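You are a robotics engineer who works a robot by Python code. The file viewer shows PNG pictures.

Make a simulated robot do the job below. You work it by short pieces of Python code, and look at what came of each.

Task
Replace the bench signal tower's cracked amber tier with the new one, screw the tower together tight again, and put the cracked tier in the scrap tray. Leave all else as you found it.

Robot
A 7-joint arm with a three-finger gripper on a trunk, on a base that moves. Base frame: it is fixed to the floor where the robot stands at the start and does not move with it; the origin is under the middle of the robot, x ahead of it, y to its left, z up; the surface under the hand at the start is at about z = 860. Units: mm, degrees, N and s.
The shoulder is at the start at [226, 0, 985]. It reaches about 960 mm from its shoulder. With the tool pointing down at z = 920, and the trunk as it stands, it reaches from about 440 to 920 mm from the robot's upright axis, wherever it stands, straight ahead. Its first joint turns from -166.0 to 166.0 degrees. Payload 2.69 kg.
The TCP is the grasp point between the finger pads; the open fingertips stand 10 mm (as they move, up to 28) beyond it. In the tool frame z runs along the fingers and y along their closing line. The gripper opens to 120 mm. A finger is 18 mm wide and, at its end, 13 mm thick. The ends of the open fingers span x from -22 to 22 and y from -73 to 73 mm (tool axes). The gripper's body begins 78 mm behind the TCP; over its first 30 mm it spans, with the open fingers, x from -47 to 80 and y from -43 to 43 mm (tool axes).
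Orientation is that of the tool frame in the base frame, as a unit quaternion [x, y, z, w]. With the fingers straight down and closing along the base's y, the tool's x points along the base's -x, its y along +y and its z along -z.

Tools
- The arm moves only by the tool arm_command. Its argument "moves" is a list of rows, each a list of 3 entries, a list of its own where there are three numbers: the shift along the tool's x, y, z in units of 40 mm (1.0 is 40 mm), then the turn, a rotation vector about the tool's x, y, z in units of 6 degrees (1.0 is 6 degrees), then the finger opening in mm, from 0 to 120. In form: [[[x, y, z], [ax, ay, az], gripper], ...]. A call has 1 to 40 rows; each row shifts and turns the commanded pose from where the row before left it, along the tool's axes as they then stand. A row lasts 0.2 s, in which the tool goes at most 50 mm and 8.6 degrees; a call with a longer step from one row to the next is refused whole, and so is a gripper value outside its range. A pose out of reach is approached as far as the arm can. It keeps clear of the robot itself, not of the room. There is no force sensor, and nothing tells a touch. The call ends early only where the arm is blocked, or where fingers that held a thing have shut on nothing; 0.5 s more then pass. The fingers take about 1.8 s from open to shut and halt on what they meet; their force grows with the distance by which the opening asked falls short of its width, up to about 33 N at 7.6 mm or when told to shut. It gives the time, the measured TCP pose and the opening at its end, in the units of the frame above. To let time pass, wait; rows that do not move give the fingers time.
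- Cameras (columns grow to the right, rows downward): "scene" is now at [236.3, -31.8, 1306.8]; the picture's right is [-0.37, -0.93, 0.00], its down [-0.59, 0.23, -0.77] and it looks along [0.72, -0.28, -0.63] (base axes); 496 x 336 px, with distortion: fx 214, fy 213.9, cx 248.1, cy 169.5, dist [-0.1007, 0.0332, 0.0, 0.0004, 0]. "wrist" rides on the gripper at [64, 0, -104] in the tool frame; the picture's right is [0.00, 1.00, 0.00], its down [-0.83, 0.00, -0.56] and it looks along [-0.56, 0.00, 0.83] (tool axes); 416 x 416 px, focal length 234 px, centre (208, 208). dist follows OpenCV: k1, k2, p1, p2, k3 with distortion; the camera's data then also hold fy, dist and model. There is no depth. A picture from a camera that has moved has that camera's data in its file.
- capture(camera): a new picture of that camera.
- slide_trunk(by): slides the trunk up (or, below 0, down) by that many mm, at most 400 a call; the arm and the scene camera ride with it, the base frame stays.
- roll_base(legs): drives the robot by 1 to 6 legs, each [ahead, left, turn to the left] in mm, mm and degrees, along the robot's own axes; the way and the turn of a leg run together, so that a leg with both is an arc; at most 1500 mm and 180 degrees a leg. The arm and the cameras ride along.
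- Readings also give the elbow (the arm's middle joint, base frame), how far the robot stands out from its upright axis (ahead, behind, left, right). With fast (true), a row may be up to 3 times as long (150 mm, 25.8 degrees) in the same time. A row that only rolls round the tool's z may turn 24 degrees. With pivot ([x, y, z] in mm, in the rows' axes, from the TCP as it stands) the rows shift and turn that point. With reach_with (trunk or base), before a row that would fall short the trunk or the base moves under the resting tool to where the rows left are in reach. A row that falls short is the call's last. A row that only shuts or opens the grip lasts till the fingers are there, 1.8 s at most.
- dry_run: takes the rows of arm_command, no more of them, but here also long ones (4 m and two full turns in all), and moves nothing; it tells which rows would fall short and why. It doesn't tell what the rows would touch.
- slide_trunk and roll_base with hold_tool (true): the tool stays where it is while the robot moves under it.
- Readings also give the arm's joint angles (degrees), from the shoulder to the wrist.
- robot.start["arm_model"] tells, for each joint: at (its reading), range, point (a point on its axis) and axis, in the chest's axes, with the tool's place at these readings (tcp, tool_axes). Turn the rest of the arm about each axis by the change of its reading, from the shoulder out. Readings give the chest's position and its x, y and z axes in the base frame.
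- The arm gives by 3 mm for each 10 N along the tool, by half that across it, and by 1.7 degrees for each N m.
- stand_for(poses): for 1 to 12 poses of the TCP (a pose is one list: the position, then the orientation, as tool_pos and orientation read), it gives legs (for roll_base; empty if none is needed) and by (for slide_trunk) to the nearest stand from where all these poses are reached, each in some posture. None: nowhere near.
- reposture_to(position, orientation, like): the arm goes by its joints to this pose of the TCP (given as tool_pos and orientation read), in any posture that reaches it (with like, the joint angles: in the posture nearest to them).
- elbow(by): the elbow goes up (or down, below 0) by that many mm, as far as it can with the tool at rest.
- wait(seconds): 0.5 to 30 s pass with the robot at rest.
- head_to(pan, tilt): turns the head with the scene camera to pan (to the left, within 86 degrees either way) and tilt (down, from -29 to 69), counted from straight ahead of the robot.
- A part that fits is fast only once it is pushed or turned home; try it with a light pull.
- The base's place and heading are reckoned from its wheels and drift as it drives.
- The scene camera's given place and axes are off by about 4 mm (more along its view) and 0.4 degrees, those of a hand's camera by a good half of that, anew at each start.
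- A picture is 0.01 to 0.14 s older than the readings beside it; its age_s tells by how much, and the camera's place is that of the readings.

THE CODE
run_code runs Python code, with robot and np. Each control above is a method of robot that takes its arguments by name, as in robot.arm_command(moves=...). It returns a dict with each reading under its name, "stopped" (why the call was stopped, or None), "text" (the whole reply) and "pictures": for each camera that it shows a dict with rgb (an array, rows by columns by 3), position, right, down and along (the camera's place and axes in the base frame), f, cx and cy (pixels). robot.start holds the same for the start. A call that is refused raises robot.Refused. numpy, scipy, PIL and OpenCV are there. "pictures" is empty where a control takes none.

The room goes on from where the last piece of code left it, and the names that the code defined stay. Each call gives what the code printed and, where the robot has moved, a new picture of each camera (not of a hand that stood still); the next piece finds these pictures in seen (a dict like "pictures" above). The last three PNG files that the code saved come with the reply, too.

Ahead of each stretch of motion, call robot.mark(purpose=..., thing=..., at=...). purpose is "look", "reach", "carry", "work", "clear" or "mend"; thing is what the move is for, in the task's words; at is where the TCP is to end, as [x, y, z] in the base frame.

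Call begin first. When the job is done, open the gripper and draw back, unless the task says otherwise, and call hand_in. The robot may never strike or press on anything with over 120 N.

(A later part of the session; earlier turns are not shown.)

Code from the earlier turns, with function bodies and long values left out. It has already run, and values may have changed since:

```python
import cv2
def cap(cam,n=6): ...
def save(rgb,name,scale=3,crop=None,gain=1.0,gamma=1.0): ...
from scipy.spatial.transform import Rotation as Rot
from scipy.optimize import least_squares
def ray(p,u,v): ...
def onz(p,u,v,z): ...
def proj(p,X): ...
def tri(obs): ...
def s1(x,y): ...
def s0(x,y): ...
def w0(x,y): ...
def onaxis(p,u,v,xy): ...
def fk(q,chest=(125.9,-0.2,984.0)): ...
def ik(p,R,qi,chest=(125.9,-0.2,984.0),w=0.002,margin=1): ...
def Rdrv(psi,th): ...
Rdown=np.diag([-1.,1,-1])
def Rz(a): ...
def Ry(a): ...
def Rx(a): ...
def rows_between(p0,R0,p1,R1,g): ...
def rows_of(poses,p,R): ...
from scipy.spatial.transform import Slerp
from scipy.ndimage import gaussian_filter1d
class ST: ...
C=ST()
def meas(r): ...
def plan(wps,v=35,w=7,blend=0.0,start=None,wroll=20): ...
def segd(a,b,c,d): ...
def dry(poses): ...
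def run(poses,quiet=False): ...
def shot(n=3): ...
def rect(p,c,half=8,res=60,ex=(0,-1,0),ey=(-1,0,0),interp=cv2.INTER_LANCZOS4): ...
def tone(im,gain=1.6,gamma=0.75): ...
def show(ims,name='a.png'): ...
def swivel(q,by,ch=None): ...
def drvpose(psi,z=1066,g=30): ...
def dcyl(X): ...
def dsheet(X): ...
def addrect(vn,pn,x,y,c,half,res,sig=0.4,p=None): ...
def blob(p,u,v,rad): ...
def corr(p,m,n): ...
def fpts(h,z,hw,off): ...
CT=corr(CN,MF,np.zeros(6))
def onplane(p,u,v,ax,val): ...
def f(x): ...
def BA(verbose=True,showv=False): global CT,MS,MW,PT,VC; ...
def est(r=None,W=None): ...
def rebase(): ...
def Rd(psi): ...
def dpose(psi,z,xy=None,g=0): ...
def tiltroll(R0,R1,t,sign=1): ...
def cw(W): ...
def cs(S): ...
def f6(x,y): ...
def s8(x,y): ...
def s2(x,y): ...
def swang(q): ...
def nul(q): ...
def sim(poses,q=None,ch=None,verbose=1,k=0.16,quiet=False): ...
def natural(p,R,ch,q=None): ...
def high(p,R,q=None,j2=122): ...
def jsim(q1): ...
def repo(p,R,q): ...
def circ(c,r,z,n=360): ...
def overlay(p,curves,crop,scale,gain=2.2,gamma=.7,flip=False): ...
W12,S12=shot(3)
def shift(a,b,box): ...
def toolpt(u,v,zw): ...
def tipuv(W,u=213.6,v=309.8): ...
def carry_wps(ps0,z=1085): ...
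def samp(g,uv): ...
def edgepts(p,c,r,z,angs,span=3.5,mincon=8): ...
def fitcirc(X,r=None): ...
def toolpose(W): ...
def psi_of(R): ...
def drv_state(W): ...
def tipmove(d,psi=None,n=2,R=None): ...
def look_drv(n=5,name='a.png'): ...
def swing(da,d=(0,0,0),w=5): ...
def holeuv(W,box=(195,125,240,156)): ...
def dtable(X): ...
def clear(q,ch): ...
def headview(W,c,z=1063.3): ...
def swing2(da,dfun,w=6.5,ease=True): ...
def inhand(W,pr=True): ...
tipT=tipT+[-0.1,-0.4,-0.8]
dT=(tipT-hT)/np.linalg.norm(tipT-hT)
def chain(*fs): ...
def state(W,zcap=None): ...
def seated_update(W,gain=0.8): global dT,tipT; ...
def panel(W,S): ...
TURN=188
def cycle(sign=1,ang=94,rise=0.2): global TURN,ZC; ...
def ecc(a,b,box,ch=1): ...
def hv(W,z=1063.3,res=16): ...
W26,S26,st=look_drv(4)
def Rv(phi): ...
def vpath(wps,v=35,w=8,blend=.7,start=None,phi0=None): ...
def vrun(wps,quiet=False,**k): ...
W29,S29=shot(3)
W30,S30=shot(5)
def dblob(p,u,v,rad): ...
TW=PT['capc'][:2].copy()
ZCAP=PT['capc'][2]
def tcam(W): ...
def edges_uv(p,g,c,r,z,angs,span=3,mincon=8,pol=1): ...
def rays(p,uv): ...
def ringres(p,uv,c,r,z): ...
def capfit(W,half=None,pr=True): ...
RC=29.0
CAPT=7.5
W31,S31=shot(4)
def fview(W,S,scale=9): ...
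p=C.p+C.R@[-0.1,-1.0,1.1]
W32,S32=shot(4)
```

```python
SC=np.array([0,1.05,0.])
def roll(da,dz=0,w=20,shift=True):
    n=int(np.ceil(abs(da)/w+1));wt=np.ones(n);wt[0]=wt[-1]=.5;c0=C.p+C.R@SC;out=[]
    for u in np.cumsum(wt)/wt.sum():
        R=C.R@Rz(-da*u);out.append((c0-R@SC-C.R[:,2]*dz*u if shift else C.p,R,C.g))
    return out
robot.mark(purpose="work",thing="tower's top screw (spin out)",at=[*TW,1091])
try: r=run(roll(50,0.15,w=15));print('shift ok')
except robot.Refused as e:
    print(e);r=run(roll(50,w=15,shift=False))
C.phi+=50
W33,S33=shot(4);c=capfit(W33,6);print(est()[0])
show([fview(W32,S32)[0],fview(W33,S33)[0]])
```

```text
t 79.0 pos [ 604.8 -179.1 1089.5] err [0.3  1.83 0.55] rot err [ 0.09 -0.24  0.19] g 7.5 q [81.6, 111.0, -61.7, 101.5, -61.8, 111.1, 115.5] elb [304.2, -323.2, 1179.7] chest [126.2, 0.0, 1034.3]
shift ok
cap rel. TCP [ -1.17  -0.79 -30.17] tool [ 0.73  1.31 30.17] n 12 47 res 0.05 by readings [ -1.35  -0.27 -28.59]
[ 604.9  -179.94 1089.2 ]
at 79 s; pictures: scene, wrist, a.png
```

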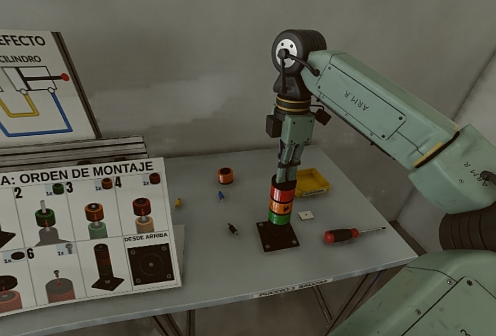

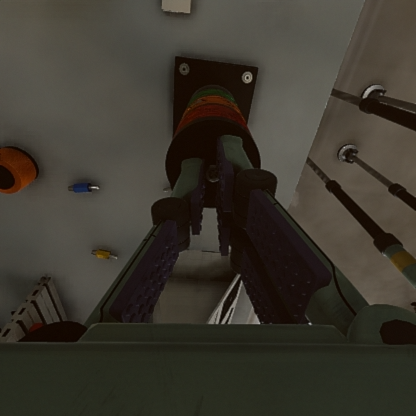

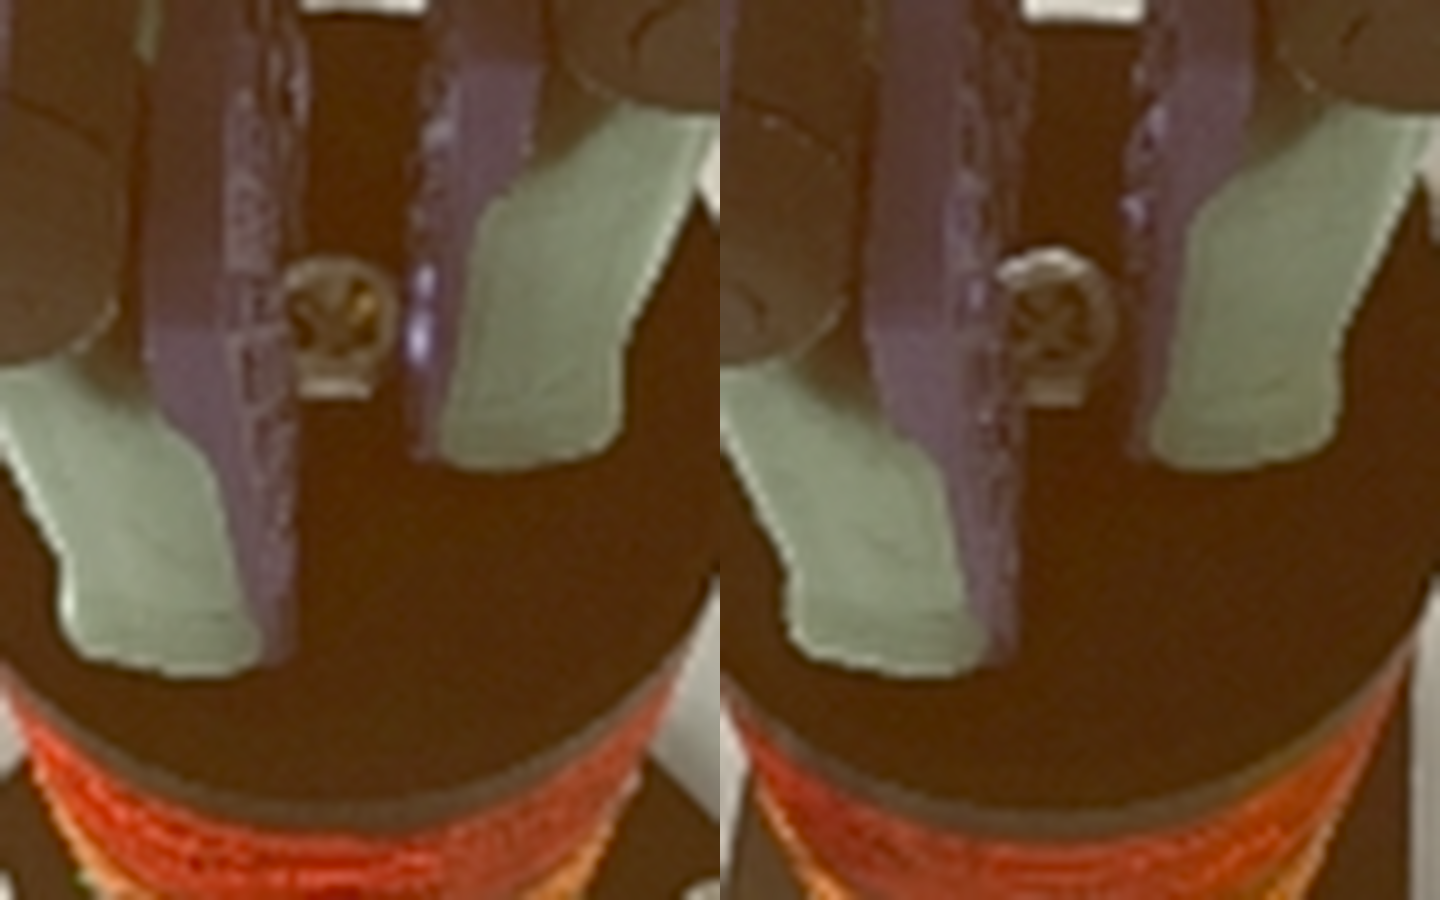

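```python
r=run(roll(275,0.6,w=20));C.phi+=275;TURN+=325
W34,S34=shot(4);c=capfit(W34,6);print(est()[0],TURN)
show([fview(W33,S33)[0],fview(W34,S34)[0]])
```

```text
t 82.3 pos [ 604.6 -182.1 1092.1] err [ 0.96 -0.04  2.55] rot err [ 0.02 -0.23  0.1 ] g 7.5 q [80.7, 109.1, -60.2, 101.3, -63.2, 113.2, -158.6] elb [314.0, -325.3, 1170.2] chest [126.2, -0.1, 1034.0]
cap rel. TCP [ -0.54   1.21 -30.88] tool [ 0.41  1.28 30.88] n 12 49 res 0.08 by readings [ -1.49   0.94 -29.88]
[ 604.82 -182.12 1091.16] 693
at 82 s; pictures: scene, wrist, a.png
```

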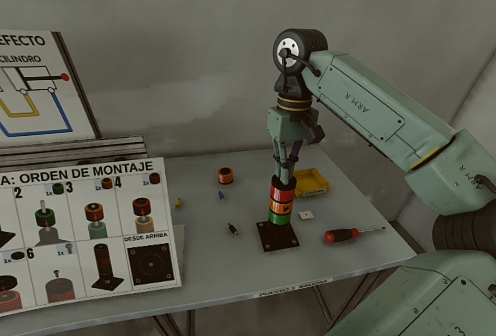

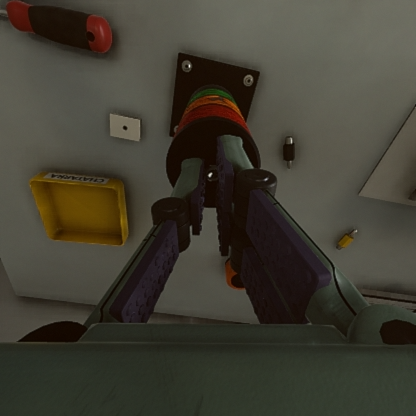

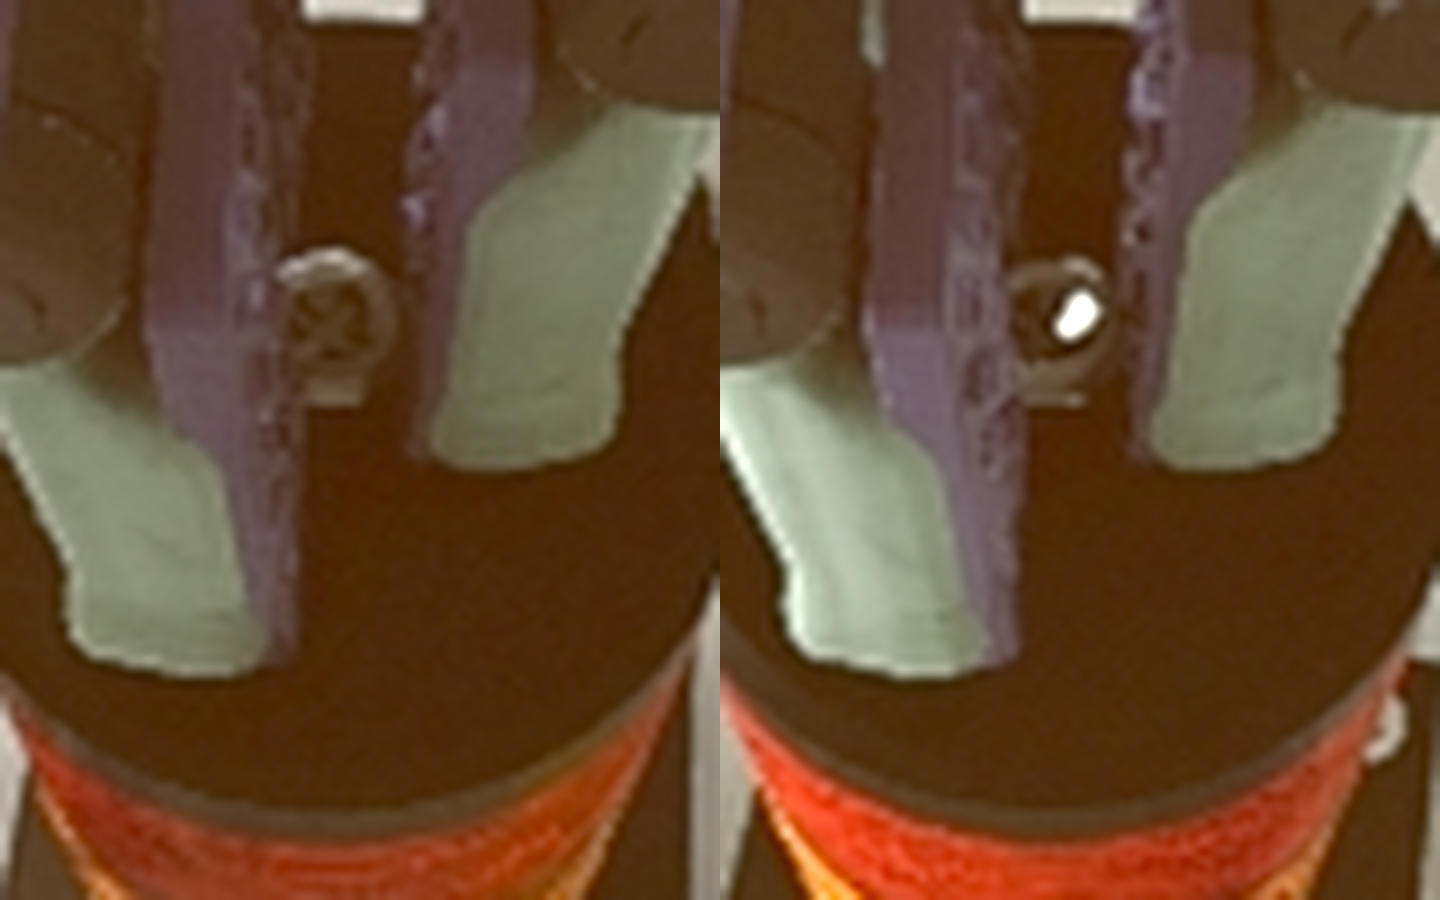

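```python
r=run([(C.p+[0,0,2.5],C.R,0)])
W35,S35=shot(4);c=capfit(W35,6);print(est()[0],TURN)
show([fview(W34,S34)[0],fview(W35,S35)[0]])
```

```text
t 82.6 pos [ 604.6 -182.1 1092.1] err [ 0.96 -0.04  0.05] rot err [ 0.12 -0.1   0.21] g 7.5 q [80.7, 109.1, -60.1, 101.2, -63.2, 113.3, -158.7] elb [309.7, -325.5, 1168.3] chest [126.2, -0.3, 1033.2]
cap rel. TCP [ -0.67   1.23 -30.86] tool [ 0.46  1.25 30.86] n 12 49 res 0.06 by readings [ -1.41   0.51 -30.03]
[ 604.79 -181.89 1091.25] 693
at 83 s; pictures: scene, wrist, a.png
```

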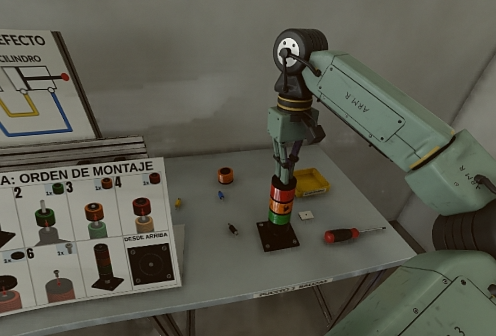

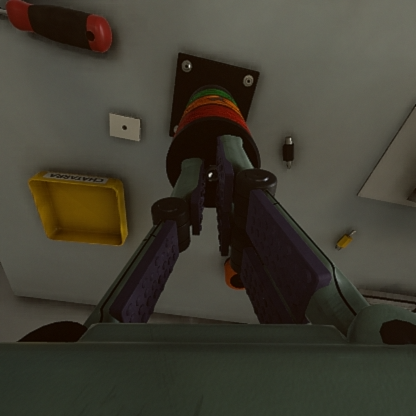

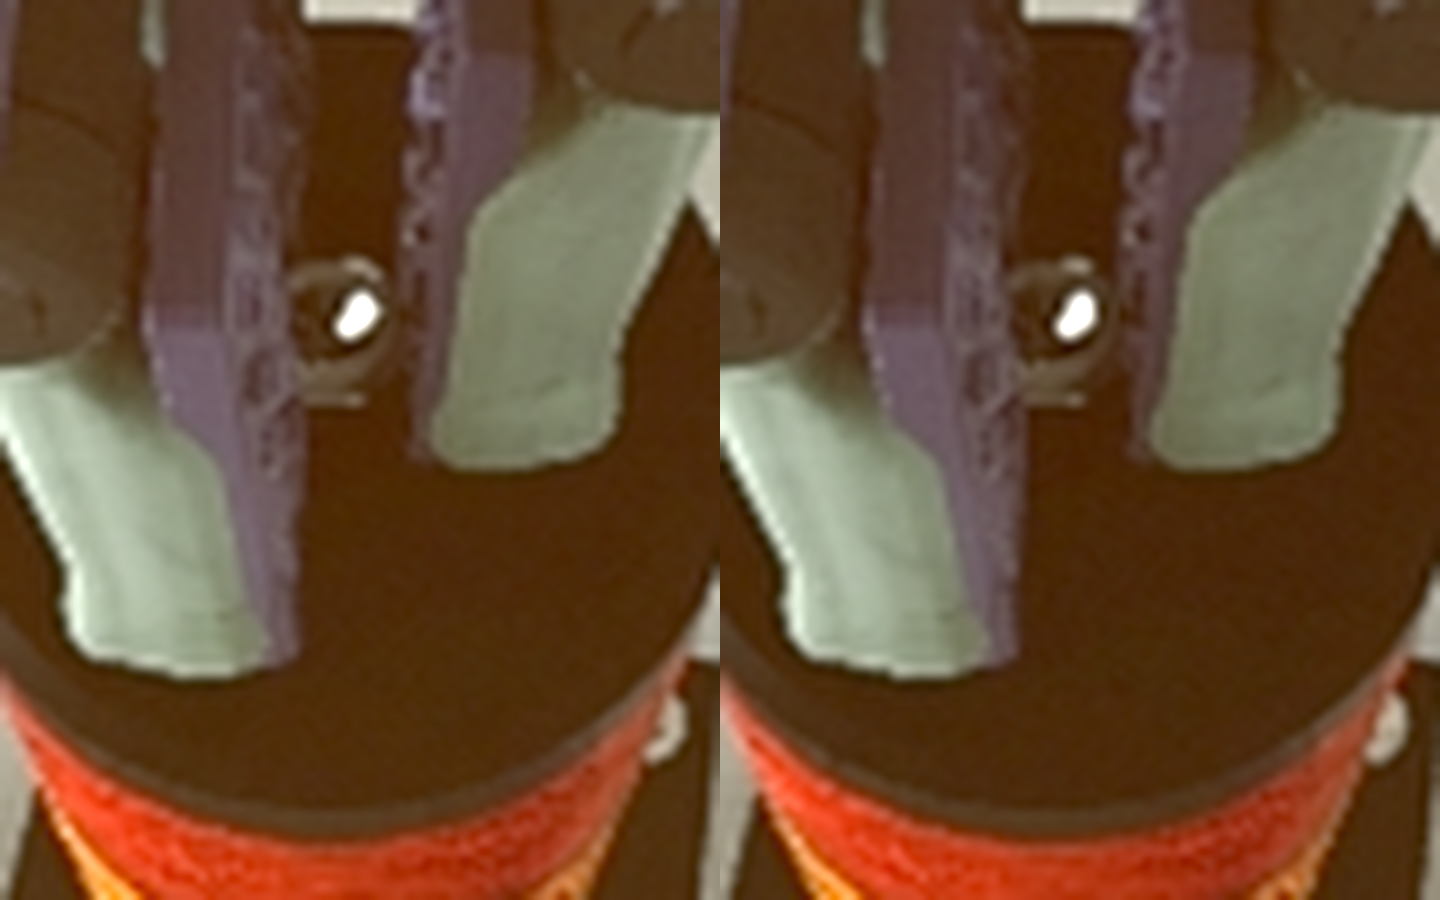

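```python
def fcycle(depth=29.3,ang=325,pull=2.5,unpull=2.5,rise=0.8):
    global TURN
    run([(C.p-[0,0,unpull],C.R,0),(C.p-[0,0,unpull],C.R,17)],quiet=True)
    run(roll(-ang,0,w=23),quiet=True);C.phi-=ang
    Wa,Sa=shot(3);c=capfit(Wa,12)
    d=c-C.R@(SC+[0.3,0,depth]);assert np.linalg.norm(d)<4.5
    run([(C.p+d,C.R,17),(C.p+d,C.R,0)])
    assert 6.5<C.r['grip_width']<9
    Wb,Sb=shot(3);capfit(Wb,6)
    run(chain(lambda:roll(ang,rise,w=21),lambda:[(C.p+[0,0,pull],C.R,0)]));C.phi+=ang;TURN+=ang
    Wc,Sc=shot(3);c=capfit(Wc,6);print('TURN',TURN)
    show([fview(W,Sc,6)[0] for W in (Wa,Wb,Wc)]);return Wa,Wb,Wc,c
FH=[fcycle()]
```

```text
cap rel. TCP [ -0.44   2.06 -29.83] tool [-1.13  1.9  29.82] n 25 49 res 0.09 by readings [ -1.12   1.32 -29.02]
t 88.0 pos [ 603.8 -182.3 1089.2] err [-0.92 -2.06  0.18] rot err [-0.06 -0.15 -0.44] g 7.6 q [83.0, 113.2, -63.2, 101.6, -60.4, 109.0, 164.6] elb [294.8, -320.9, 1193.5] chest [126.2, -0.6, 1033.3]
cap rel. TCP [ -0.76   0.98 -29.29] tool [-0.15  1.28 29.29] n 13 49 res 0.07 by readings [ -0.41  -1.03 -28.99]
t 91.8 pos [ 604.8 -182.7 1091. ] err [ 0.64 -2.17 -1.32] rot err [-0.23 -0.02 -0.24] g 7.2 q [80.6, 109.1, -60.3, 101.6, -63.4, 113.2, -158.3] elb [313.5, -322.6, 1172.0] chest [125.6, -0.4, 1035.8]
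cap rel. TCP [ -0.52   1.55 -30.19] tool [ 0.18  1.74 30.18] n 12 49 res 0.08 by readings [ -1.13   1.12 -29.08]
TURN 1018
at 92 s; pictures: scene, wrist, a.png
```

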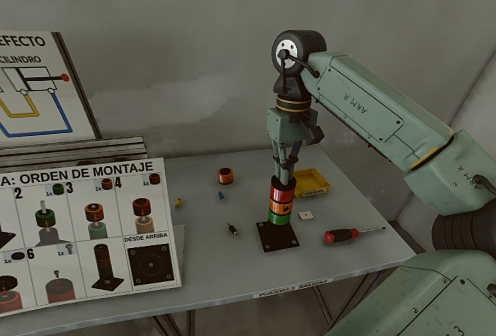

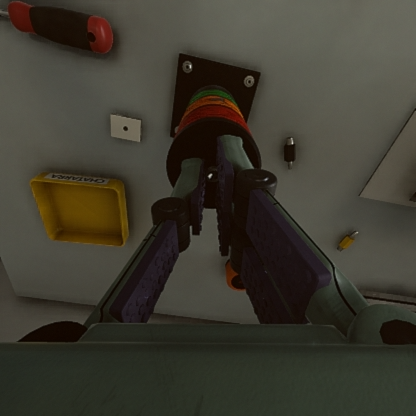

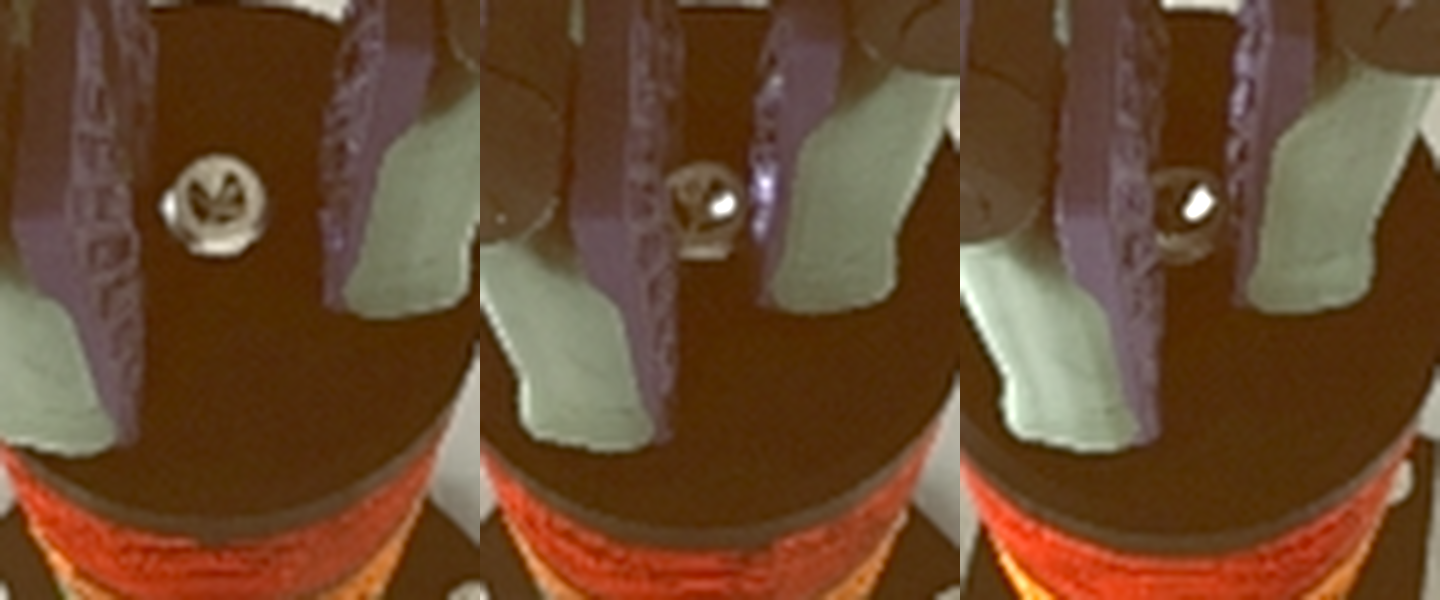

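```python
def hv2(W,h=6.5,half=6,res=22):
    c=capfit(W,half,False);p,R=tcam(W);im=rect(p,c+[0,0,h],8,res);m=np.percentile(im[4*res:-4*res,4*res:-4*res],85)
    o=tone(im,150/m,1).copy();cv2.circle(o,(8*res,8*res),5*res,(0,255,255),1);return o
show(np.vstack([np.hstack([hv2(W30,half=20),hv2(W31,half=12),hv2(W32),hv2(W33)]),np.hstack([hv2(W34),hv2(FH[0][0],half=12),hv2(FH[0][1]),hv2(FH[0][2])])]))
```

```text
at 92 s; pictures: a.png
```

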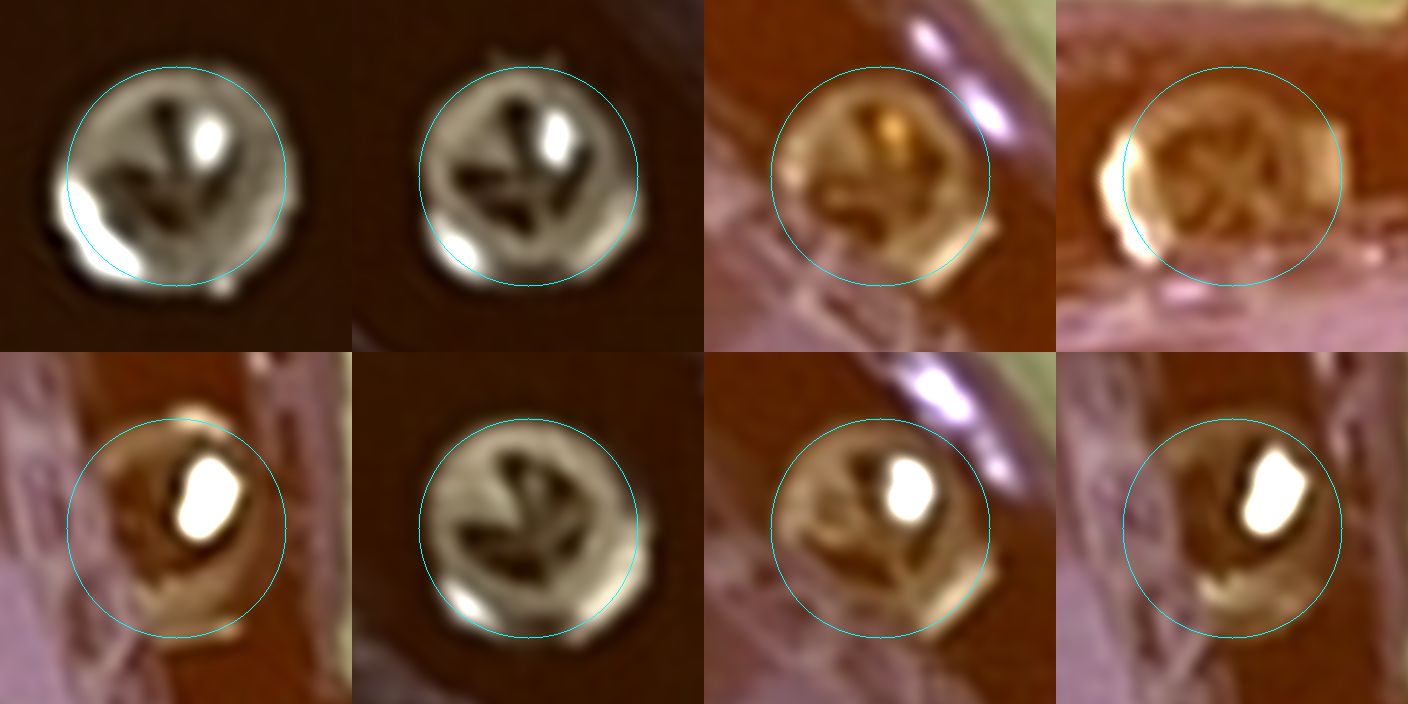

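```python
robot.mark(purpose="clear",thing="tower's top screw",at=[*TW,1110])
r=run([(C.p-[0,0,2.0],C.R,0),(C.p-[0,0,2.0],C.R,24),(C.p+[0,0,3],C.R,36),(C.p+[0,0,10],C.R,48)])
W36,S36=shot(6);c=capfit(W36,20)
show([hv2(W30,half=20),hv2(W36,half=20),tone(rect(VC['W3'],PT['capc']+[0,0,5.2],8,22),1.8,1),tone(rect(cw(W26),PT['capc']+[0,0,6.5],8,22),1.5,1)])
```

```text
t 93.4 pos [ 604.1 -181.6 1101.9] err [-0.06 -1.07 -0.42] rot err [-0.23 -0.02 -0.48] g 47.4 q [80.1, 110.0, -59.6, 100.2, -62.7, 114.1, -158.1] elb [312.4, -322.1, 1173.1] chest [125.6, -0.2, 1035.9]
cap rel. TCP [ -0.63   0.69 -41.51] tool [ 0.48  0.91 41.51] n 41 48 res 0.06 by readings [ -0.7    0.12 -40.45]
at 93 s; pictures: scene, wrist, a.png
```

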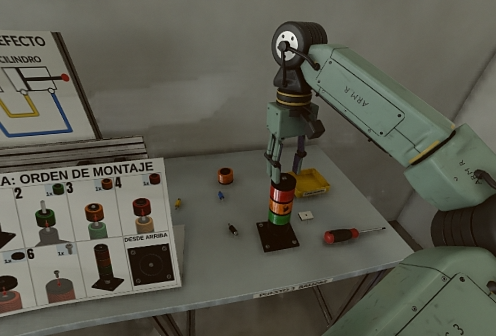

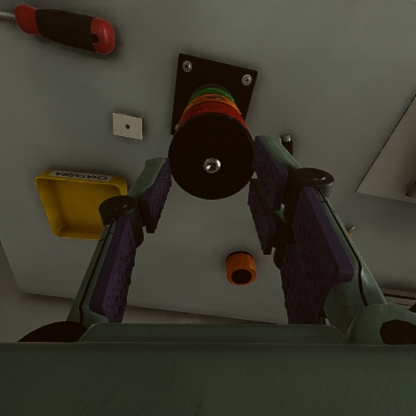

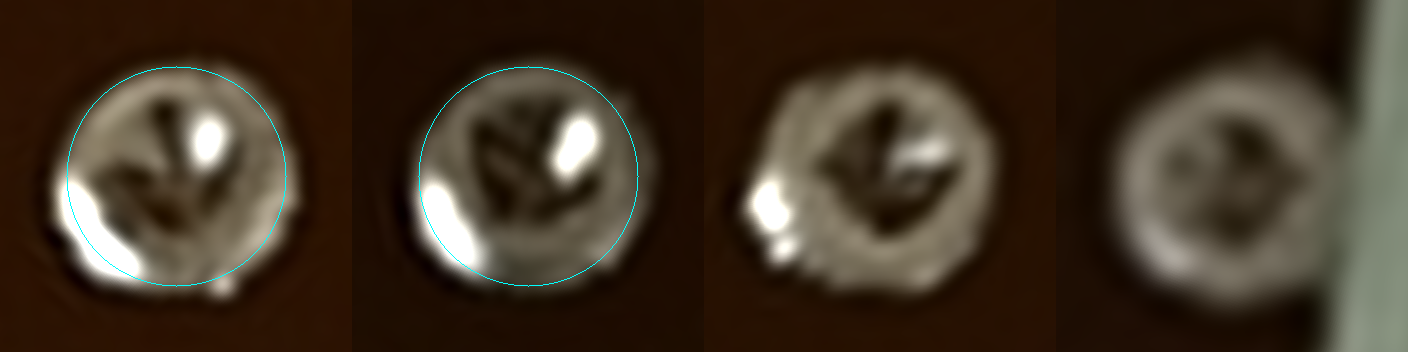

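```python
robot.mark(purpose="reach",thing="tower's top screw",at=[*TW,1090])
C.g=17
ps=roll(-325,0,w=23);ps=[(p-[0,0,10.5*(i+1)/len(ps)],R,17) for i,(p,R,g) in enumerate(ps)]
try: r=run(ps)
except robot.Refused as e:
    print(e);r=run(chain(lambda:roll(-325,0,w=23),lambda:[(C.p-[0,0,6],C.R,17),(C.p-[0,0,10.5],C.R,17)]))
C.phi-=325
W37,S37=shot(6);c=capfit(W37,12)
show([hv2(W,half=12,res=30) for W in (W31,FH[0][0],W37)])
```

```text
t 97.0 pos [ 605.7 -181.6 1089.4] err [ 0.98 -1.36 -2.42] rot err [-0.21 -0.09 -0.59] g 16.6 q [83.1, 114.0, -63.9, 101.4, -60.0, 108.4, 164.3] elb [293.1, -317.6, 1194.9] chest [126.4, 0.3, 1034.6]
cap rel. TCP [ -1.57   0.97 -29.76] tool [ 0.35  1.87 29.76] n 25 49 res 0.11 by readings [ -1.58  -0.22 -29.61]
at 97 s; pictures: scene, wrist, a.png
```

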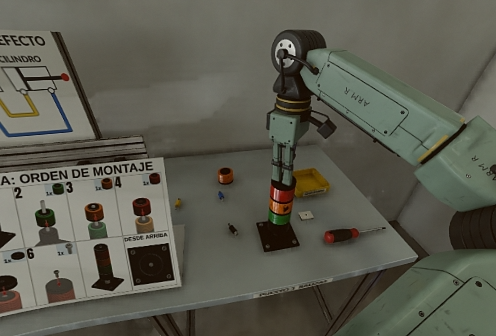

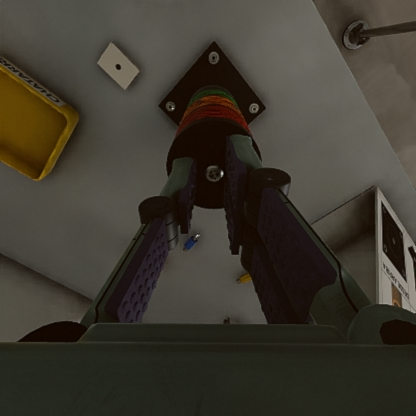

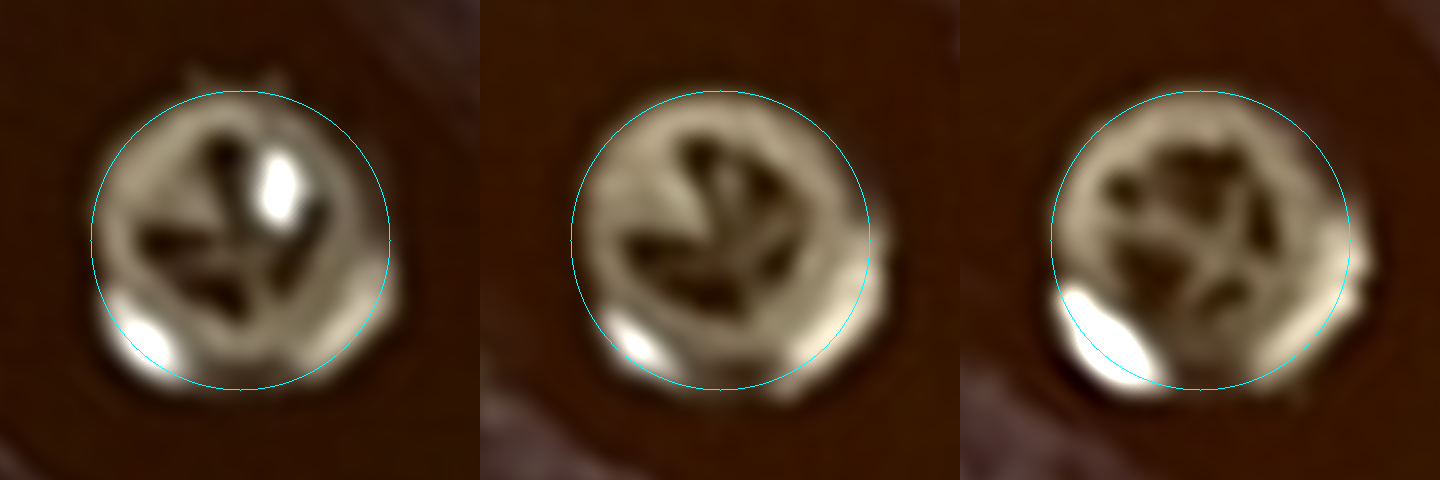

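```python
TURN=425
w=cw(W29);ho=onz(w,*dblob(W29,216,112,4),891.0);ti=onz(w,207.6,268,866.3);print(ho,ti,np.linalg.norm(ho-ti))
show(tone(rect(w,(550,-400,875),(125,40),5),2.2,.75))
bu=onz(w,211.3,105,875.5);e=(ti-bu)[:2];e/=np.linalg.norm(e);yaw=np.degrees(np.arctan2(e[1],e[0]));print(bu,yaw)
Rp3=Rz(yaw)@Ry(-4.3)@Rdown
ax0=bu[:2]+e*((ho[:2]-bu[:2])@e);PD3=np.r_[ax0+e*27.2,890.3];print(PD3)
rebase();C.phi=-315
robot.mark(purpose="reach",thing="screwdriver",at=list(PD3))
ps=vpath([(C.p+[0,0,28],-305,17),([585,-260,1118],-240,50),([556,-335,1030],-150,50),(PD3+[0,2,80],yaw-6,50)],w=8.4,v=30,blend=.8)
ps+=plan([(PD3+[0,2,40],Rp3,50)],start=ps[-1],v=30)
print(len(ps));sim(ps,verbose=0);r=run(ps)
W38,S38=shot(3);print(est()[0])
```

```text
[ 552.29 -316.98  891.  ] [ 546.57 -500.26  866.3 ] 185.02441237744446
[ 550.94 -316.15  875.5 ] -91.36021114177413
[ 550.27 -344.14  890.3 ]
30
29 [ 550. -342.  930.] [ 99.  93. -72. 109. -86. 107. -78.] e0.0 elb [ 206. -360. 1062.] tow 39 sheet 102
   min clear [ 38.86 102.46] max err 0.0
t 103.4 pos [ 550.3 -340.7  932.4] err [0.03 1.44 2.1 ] rot err [ 0.16 -0.13  0.15] g 49.3 q [101.2, 102.3, -79.1, 108.9, -78.9, 96.7, -79.4] elb [192.9, -349.4, 1119.2] chest [126.5, 0.3, 1035.0]
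[ 550.54 -340.23  931.15]
at 103 s; pictures: scene, wrist, a.png
```

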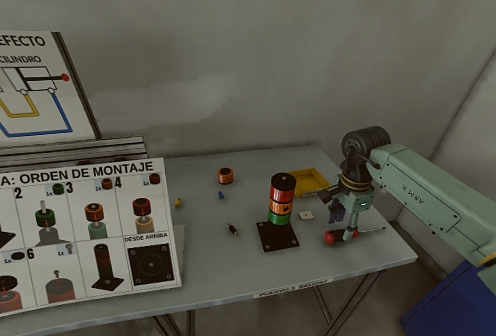

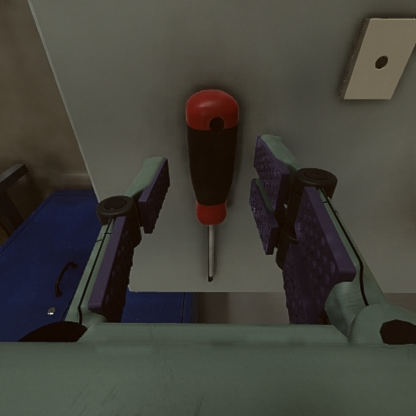

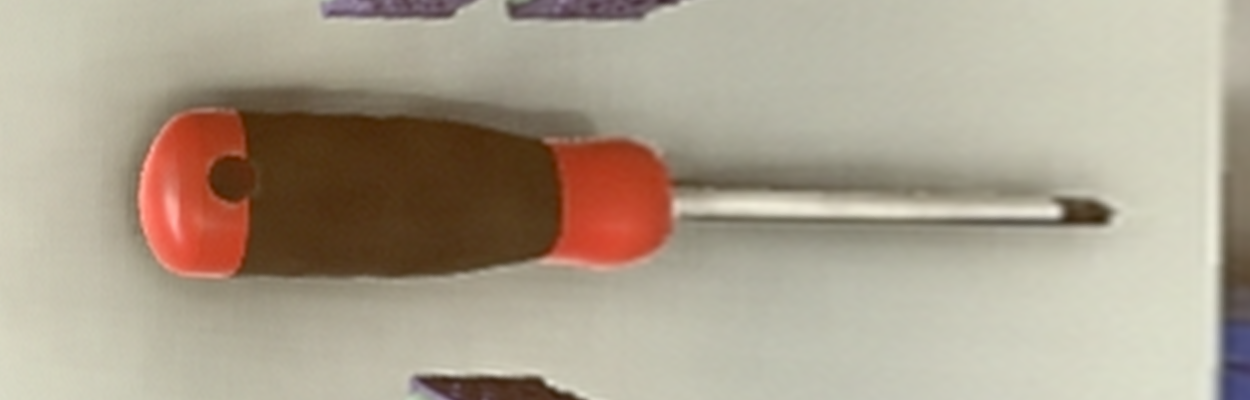

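```python
w=cw(W38);tp=toolpose(W38)[0]
ho=onz(w,*dblob(W38,217,124,5),891.0);bu=onz(w,211.8,112,875.5);print(ho,bu,tp)
ax0=bu[:2]+e*((ho[:2]-bu[:2])@e);PD3=np.r_[ax0+e*27.2,890.0]
rebase();tg=np.r_[C.p[:2]+PD3[:2]-tp[:2],890.0]
r=run(plan([(tg,Rp3,46)],v=20))
W39,S39=shot(2);print(est()[0]);inhand(W39)
assert abs(est()[0][2]-890)<1.8
r=run([(C.p,C.R,0)]);PICK3=est();W40,S40=shot(3);inhand(W40)
r=run([(C.p+[0,0,6],C.R,0),(C.p+[0,0,22],C.R,0)])
W41,S41=shot(3);inhand(W41);print([tipuv(W) for W in (W12,W40,W41)])
save(np.hstack([W['rgb'][::-1,::-1][80:330,150:265] for W in (W12,W40,W41)]),'a.png',4,None,2.2,0.7)
```

```text
[ 553.1  -317.49  891.  ] [ 552.17 -314.59  875.5 ] [ 550.94 -339.68  929.84]
t 104.6 pos [ 550.4 -345.1  890.8] err [-0.66  0.11  0.8 ] rot err [-0.16 -0.13 -0.01] g 45.6 q [101.1, 99.6, -83.2, 110.0, -83.0, 93.8, -79.2] elb [192.1, -354.7, 1098.1] chest [126.4, 0.2, 1035.0]
[ 551.21 -345.24  890.72]
code51:5: RuntimeWarning: divide by zero encountered in divide
  lo,hi=np.median(prof[:3]),np.median(prof[-3:]);t=(prof-lo)/(hi-lo);k=np.argmax(t>.5);return x0+k-1+(.5-t[k-1])/(t[k]-t[k-1])+.5
code51:5: RuntimeWarning: invalid value encountered in divide
  lo,hi=np.median(prof[:3]),np.median(prof[-3:]);t=(prof-lo)/(hi-lo);k=np.argmax(t>.5);return x0+k-1+(.5-t[k-1])/(t[k]-t[k-1])+.5
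code51:5: RuntimeWarning: invalid value encountered in scalar divide
  lo,hi=np.median(prof[:3]),np.median(prof[-3:]);t=(prof-lo)/(hi-lo);k=np.argmax(t>.5);return x0+k-1+(.5-t[k-1])/(t[k]-t[k-1])+.5
collar end, butt end, butt u, shaft u [257.05    nan 210.41 212.84]
t 105.5 pos [ 550.5 -345.1  890.7] err [-0.56  0.11  0.7 ] rot err [-0.16 -0.13 -0.01] g 33.4 q [101.2, 99.6, -83.2, 110.0, -83.0, 93.8, -79.2] elb [192.1, -354.7, 1098.1] chest [126.5, 0.2, 1035.0]
collar end, butt end, butt u, shaft u [257.09    nan 212.83 212.41]
t 106.4 pos [ 552.7 -346.6  911.3] err [ 1.64 -1.39 -0.7 ] rot err [ 0.08 -0.05 -0.02] g 33.4 q [101.0, 101.1, -81.2, 108.8, -80.9, 95.3, -79.8] elb [194.6, -351.9, 1109.4] chest [126.6, 0.1, 1034.9]
collar end, butt end, butt u, shaft u [257.16  96.9  212.69 207.27]
[array([213.12, 308.96]), array([208.86, 310.02]), array([208.92, 310.35])]
at 106 s; pictures: scene, wrist, a.png
```

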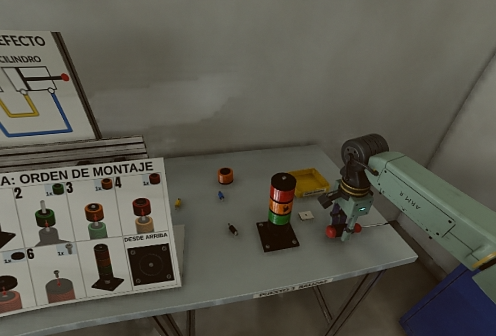

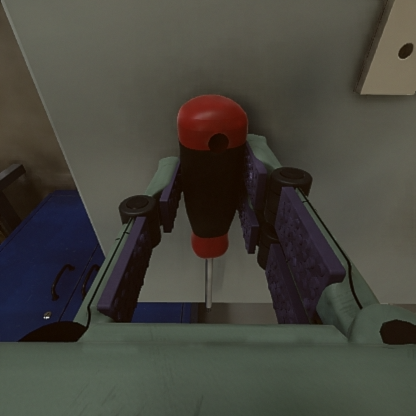

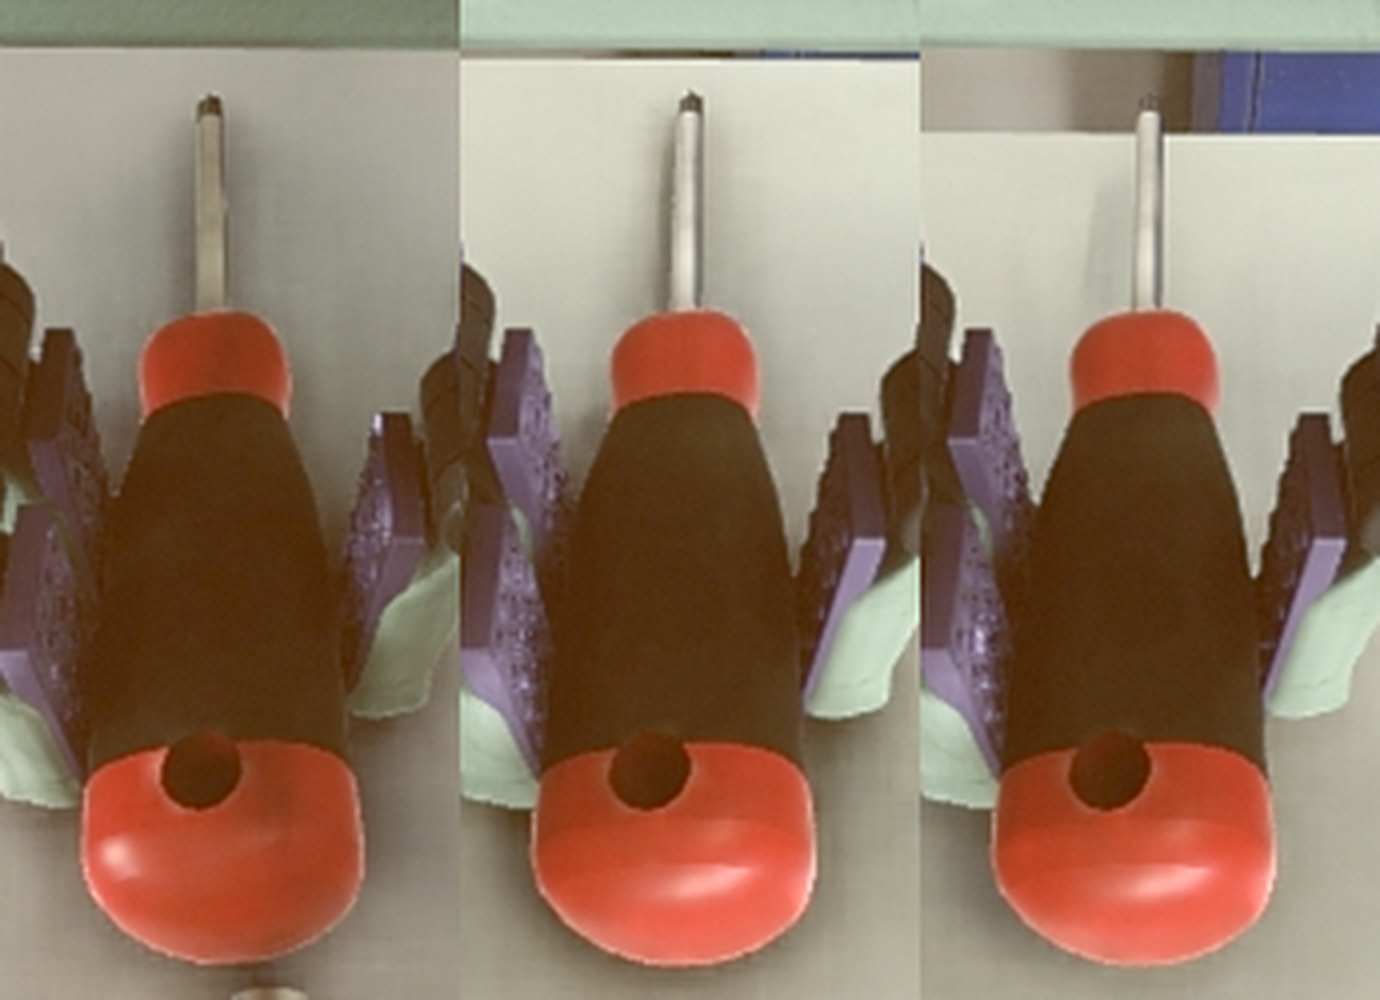

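```python
ZCAPD=1059.5
def state(W,zcap=None):
    p,R=toolpose(W);ps=psi_of(R);tip=p+R@tipT
    c,e,n=fitcirc(edgepts(cw(W),TW,29,ZCAPD,ps+np.r_[-92:-12:2,14:94:2],span=5,mincon=10))
    return tip,c,R,e
def drv_state(W):
    tip,c,R,e=state(W)
    print('psi %.1f'%psi_of(R),'tip',tip,'cap',c,'fit %.2f'%e,'tip-axis',tip[:2]-c[:2],'tilt',np.degrees((R@dT)[:2]));return tip,c,R
tipT=np.array([-160.3,-1.8,37.1]);hT=np.array([31.6,0.55,12.9]);dT=(tipT-hT)/np.linalg.norm(tipT-hT);print(proj(CT,tipT))
rebase()
def slerpR(A,B,t): return Slerp([0,1],Rot.from_matrix([A,B]))(t).as_matrix()
def to_tower(psi,z):
    e=dpose(psi,z)
    return plan([(C.p+[0,0,70],slerpR(C.R,e[1],.05),0),([556,-315,1120],slerpR(C.R,e[1],.55),0),(e[0]+[-25,-65,14],slerpR(C.R,e[1],.92),0),(e[0]+[0,-4,14],e[1],0),e],blend=.7,v=30)
pc=to_tower(49,1074);sim(pc,verbose=3);d=dry(pc);print(d,min(dcyl((p+R@(tipT-s*dT))[None])[0] for p,R,g in pc for s in (0,40,80)))
print([(p+R@tipT).round(0) for p,R,g in pc[-8:]])
```

```text
[208.31 312.26]
0 [ 553. -346.  926.] [101. 102. -79. 108. -79.  97. -80.] e0.0 elb [ 194. -352. 1113.] tow 43 sheet 98
3 [ 554. -341. 1004.] [100. 100. -69.  99. -69. 104. -80.] e0.0 elb [ 197. -352. 1113.] tow 72 sheet 176
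6 [ 555. -327. 1065.] [ 98.  93. -56.  91. -60. 110. -70.] e0.0 elb [ 208. -359. 1073.] tow 128 sheet 227
9 [ 557. -311. 1129.] [ 93.  86. -42.  86. -54. 110. -55.] e0.0 elb [ 231. -362. 1034.] tow 157 sheet 203
12 [ 563. -278. 1206.] [ 88.  80. -30.  88. -50. 102. -37.] e0.0 elb [ 257. -359. 1005.] tow 181 sheet 165
15 [ 581. -225. 1251.] [ 83.  74. -23.  99. -53.  87. -21.] e0.0 elb [ 282. -351.  967.] tow 173 sheet 123
17 [ 592. -194. 1238.] [ 81.  69. -23. 107. -57.  82. -17.] e0.0 elb [ 293. -342.  937.] tow 144 sheet 99
   min clear [42.53 98.46] max err 0.0
every row is in reach 8.0
[array([ 543., -371., 1005.]), array([ 550., -343., 1024.]), array([ 557., -315., 1045.]), array([ 565., -286., 1067.]), array([ 575., -255., 1083.]), array([ 589., -221., 1086.]), array([ 600., -192., 1081.]), array([ 603., -181., 1074.])]
at 106 s; pictures: scene, wrist
```

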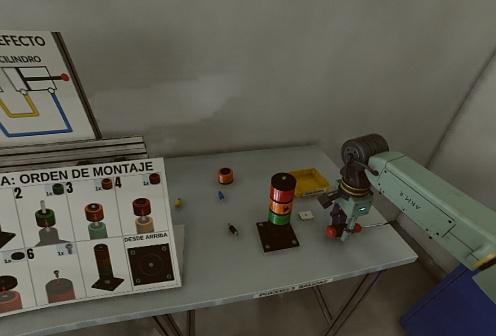

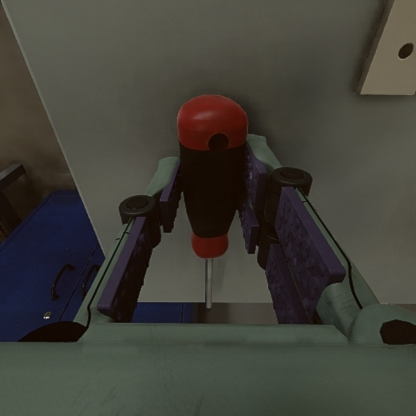

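```python
pc=to_tower(49,1078)
robot.mark(purpose="carry",thing="screwdriver",at=list(pc[-1][0]))
r=run(pc)
W42,S42,st=look_drv(4);inhand(W42)
```

```text
t 110.4 pos [ 589.7 -192.9 1241.3] err [-2.64  0.66 -0.39] rot err [-0.18  0.07 -0.43] g 33.4 q [106.5, 89.0, -51.7, 106.9, -25.3, 60.7, -40.9] elb [150.9, -349.6, 1051.8] chest [126.6, 0.2, 1034.6]
psi 48.5 tip [ 602.11 -180.56 1077.57] cap [ 603.08 -179.85   28.77] fit 0.07 tip-axis [-0.96 -0.7 ] tilt [ 0.01 -0.29]
collar end, butt end, butt u, shaft u [257.43  95.43 213.02 209.  ]
at 110 s; pictures: scene, wrist, a.png
```

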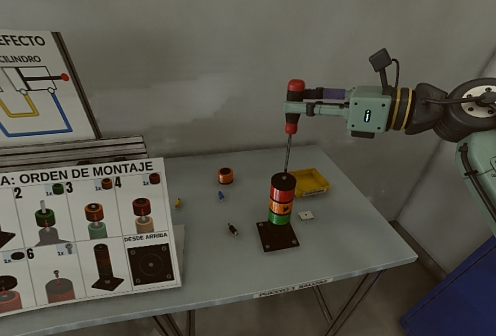

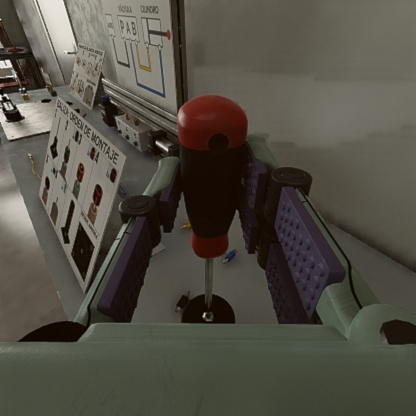

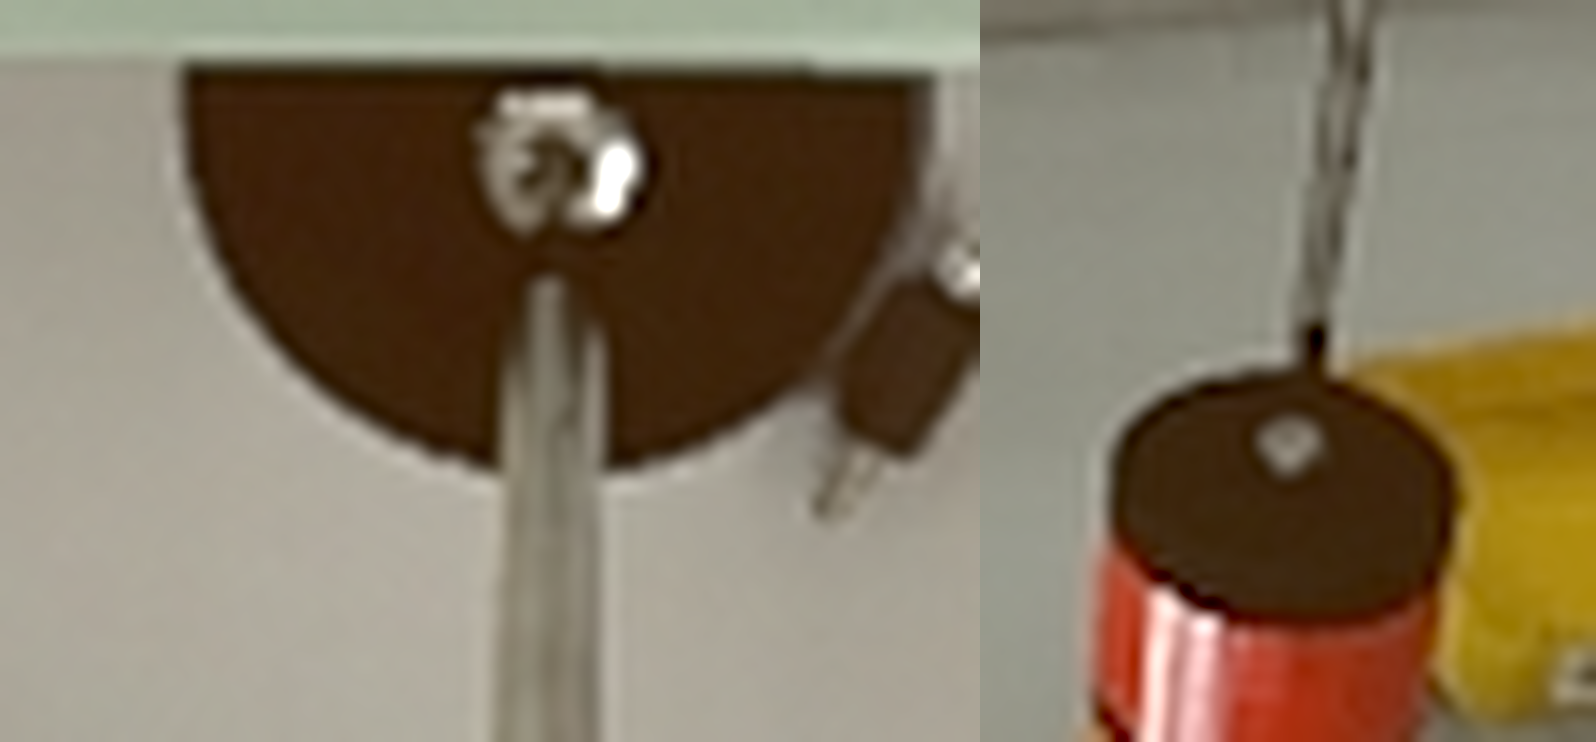

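```python
rebase();tip,c,R=st
r=run(tipmove([*(c[:2]-tip[:2]),1069.5-tip[2]],49,2))
W43,S43,st=look_drv(3);tip,c,R=st
r=run(chain(lambda:tipmove([*(c[:2]-tip[:2]),-2.5],None,1),lambda:tipmove([0,0,1061.3-(tip[2]-2.5)],None,2)))
W44,S44,st=look_drv(3);print('cmd tip',C.p+C.R@tipT)
assert np.linalg.norm(st[0][:2]-st[1][:2])<1.8
robot.mark(purpose="work",thing="tower's top screw (unscrew with screwdriver)",at=list(dpose(87,1064)[0]))
r=run(swing2(38,lambda u:(0,0,0.1*u),w=5.5));TURN+=34
W45,S45,st=look_drv(3,'b.png');seated_update(W45)
```

```text
t 111.1 pos [ 592.  -193.1 1233.6] err [ 0.75 -0.53  0.41] rot err [ 0.27 -0.05  0.28] g 33.4 q [106.7, 88.5, -52.9, 107.3, -24.4, 60.4, -42.4] elb [149.8, -354.6, 1046.8] chest [126.6, 0.1, 1034.9]
psi 49.2 tip [ 604.4  -180.32 1068.68] cap [ 603.25 -181.53   28.66] fit 0.06 tip-axis [1.14 1.21] tilt [0.18 0.05]
t 112.0 pos [ 589.7 -195.7 1227.6] err [-0.4  -1.92  1.79] rot err [ 0.7  -0.39  0.36] g 33.4 q [107.1, 87.4, -53.2, 107.9, -24.7, 60.3, -42.8] elb [146.3, -355.4, 1039.6] chest [126.3, 0.3, 1035.0]
psi 49.1 tip [ 604.39 -180.47 1064.85] cap [ 604.69 -180.2    28.86] fit 0.07 tip-axis [-0.3  -0.27] tilt [0.6  0.53]
cmd tip [ 601.24 -181.26 1062.12]
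t 114.0 pos [ 600.  -201.5 1227.8] err [-0.17 -3.52  1.89] rot err [ 0.03 -0.01  0.  ] g 33.4 q [82.3, 88.7, -52.7, 77.3, -13.3, 99.1, -55.4] elb [300.7, -355.4, 1051.4] chest [125.7, -1.0, 1039.4]
psi 87.0 tip [ 602.06 -182.08 1064.61] cap [ 603.72 -179.14   28.72] fit 0.08 tip-axis [-1.66 -2.95] tilt [0.34 0.25]
  seated: psi 87.0 z 1064.61 off(tool) [0.34 1.51 3.01] r 28.72 [256.42  96.16 212.69 209.5 ]
at 114 s; pictures: scene, wrist, a.png, b.png
```

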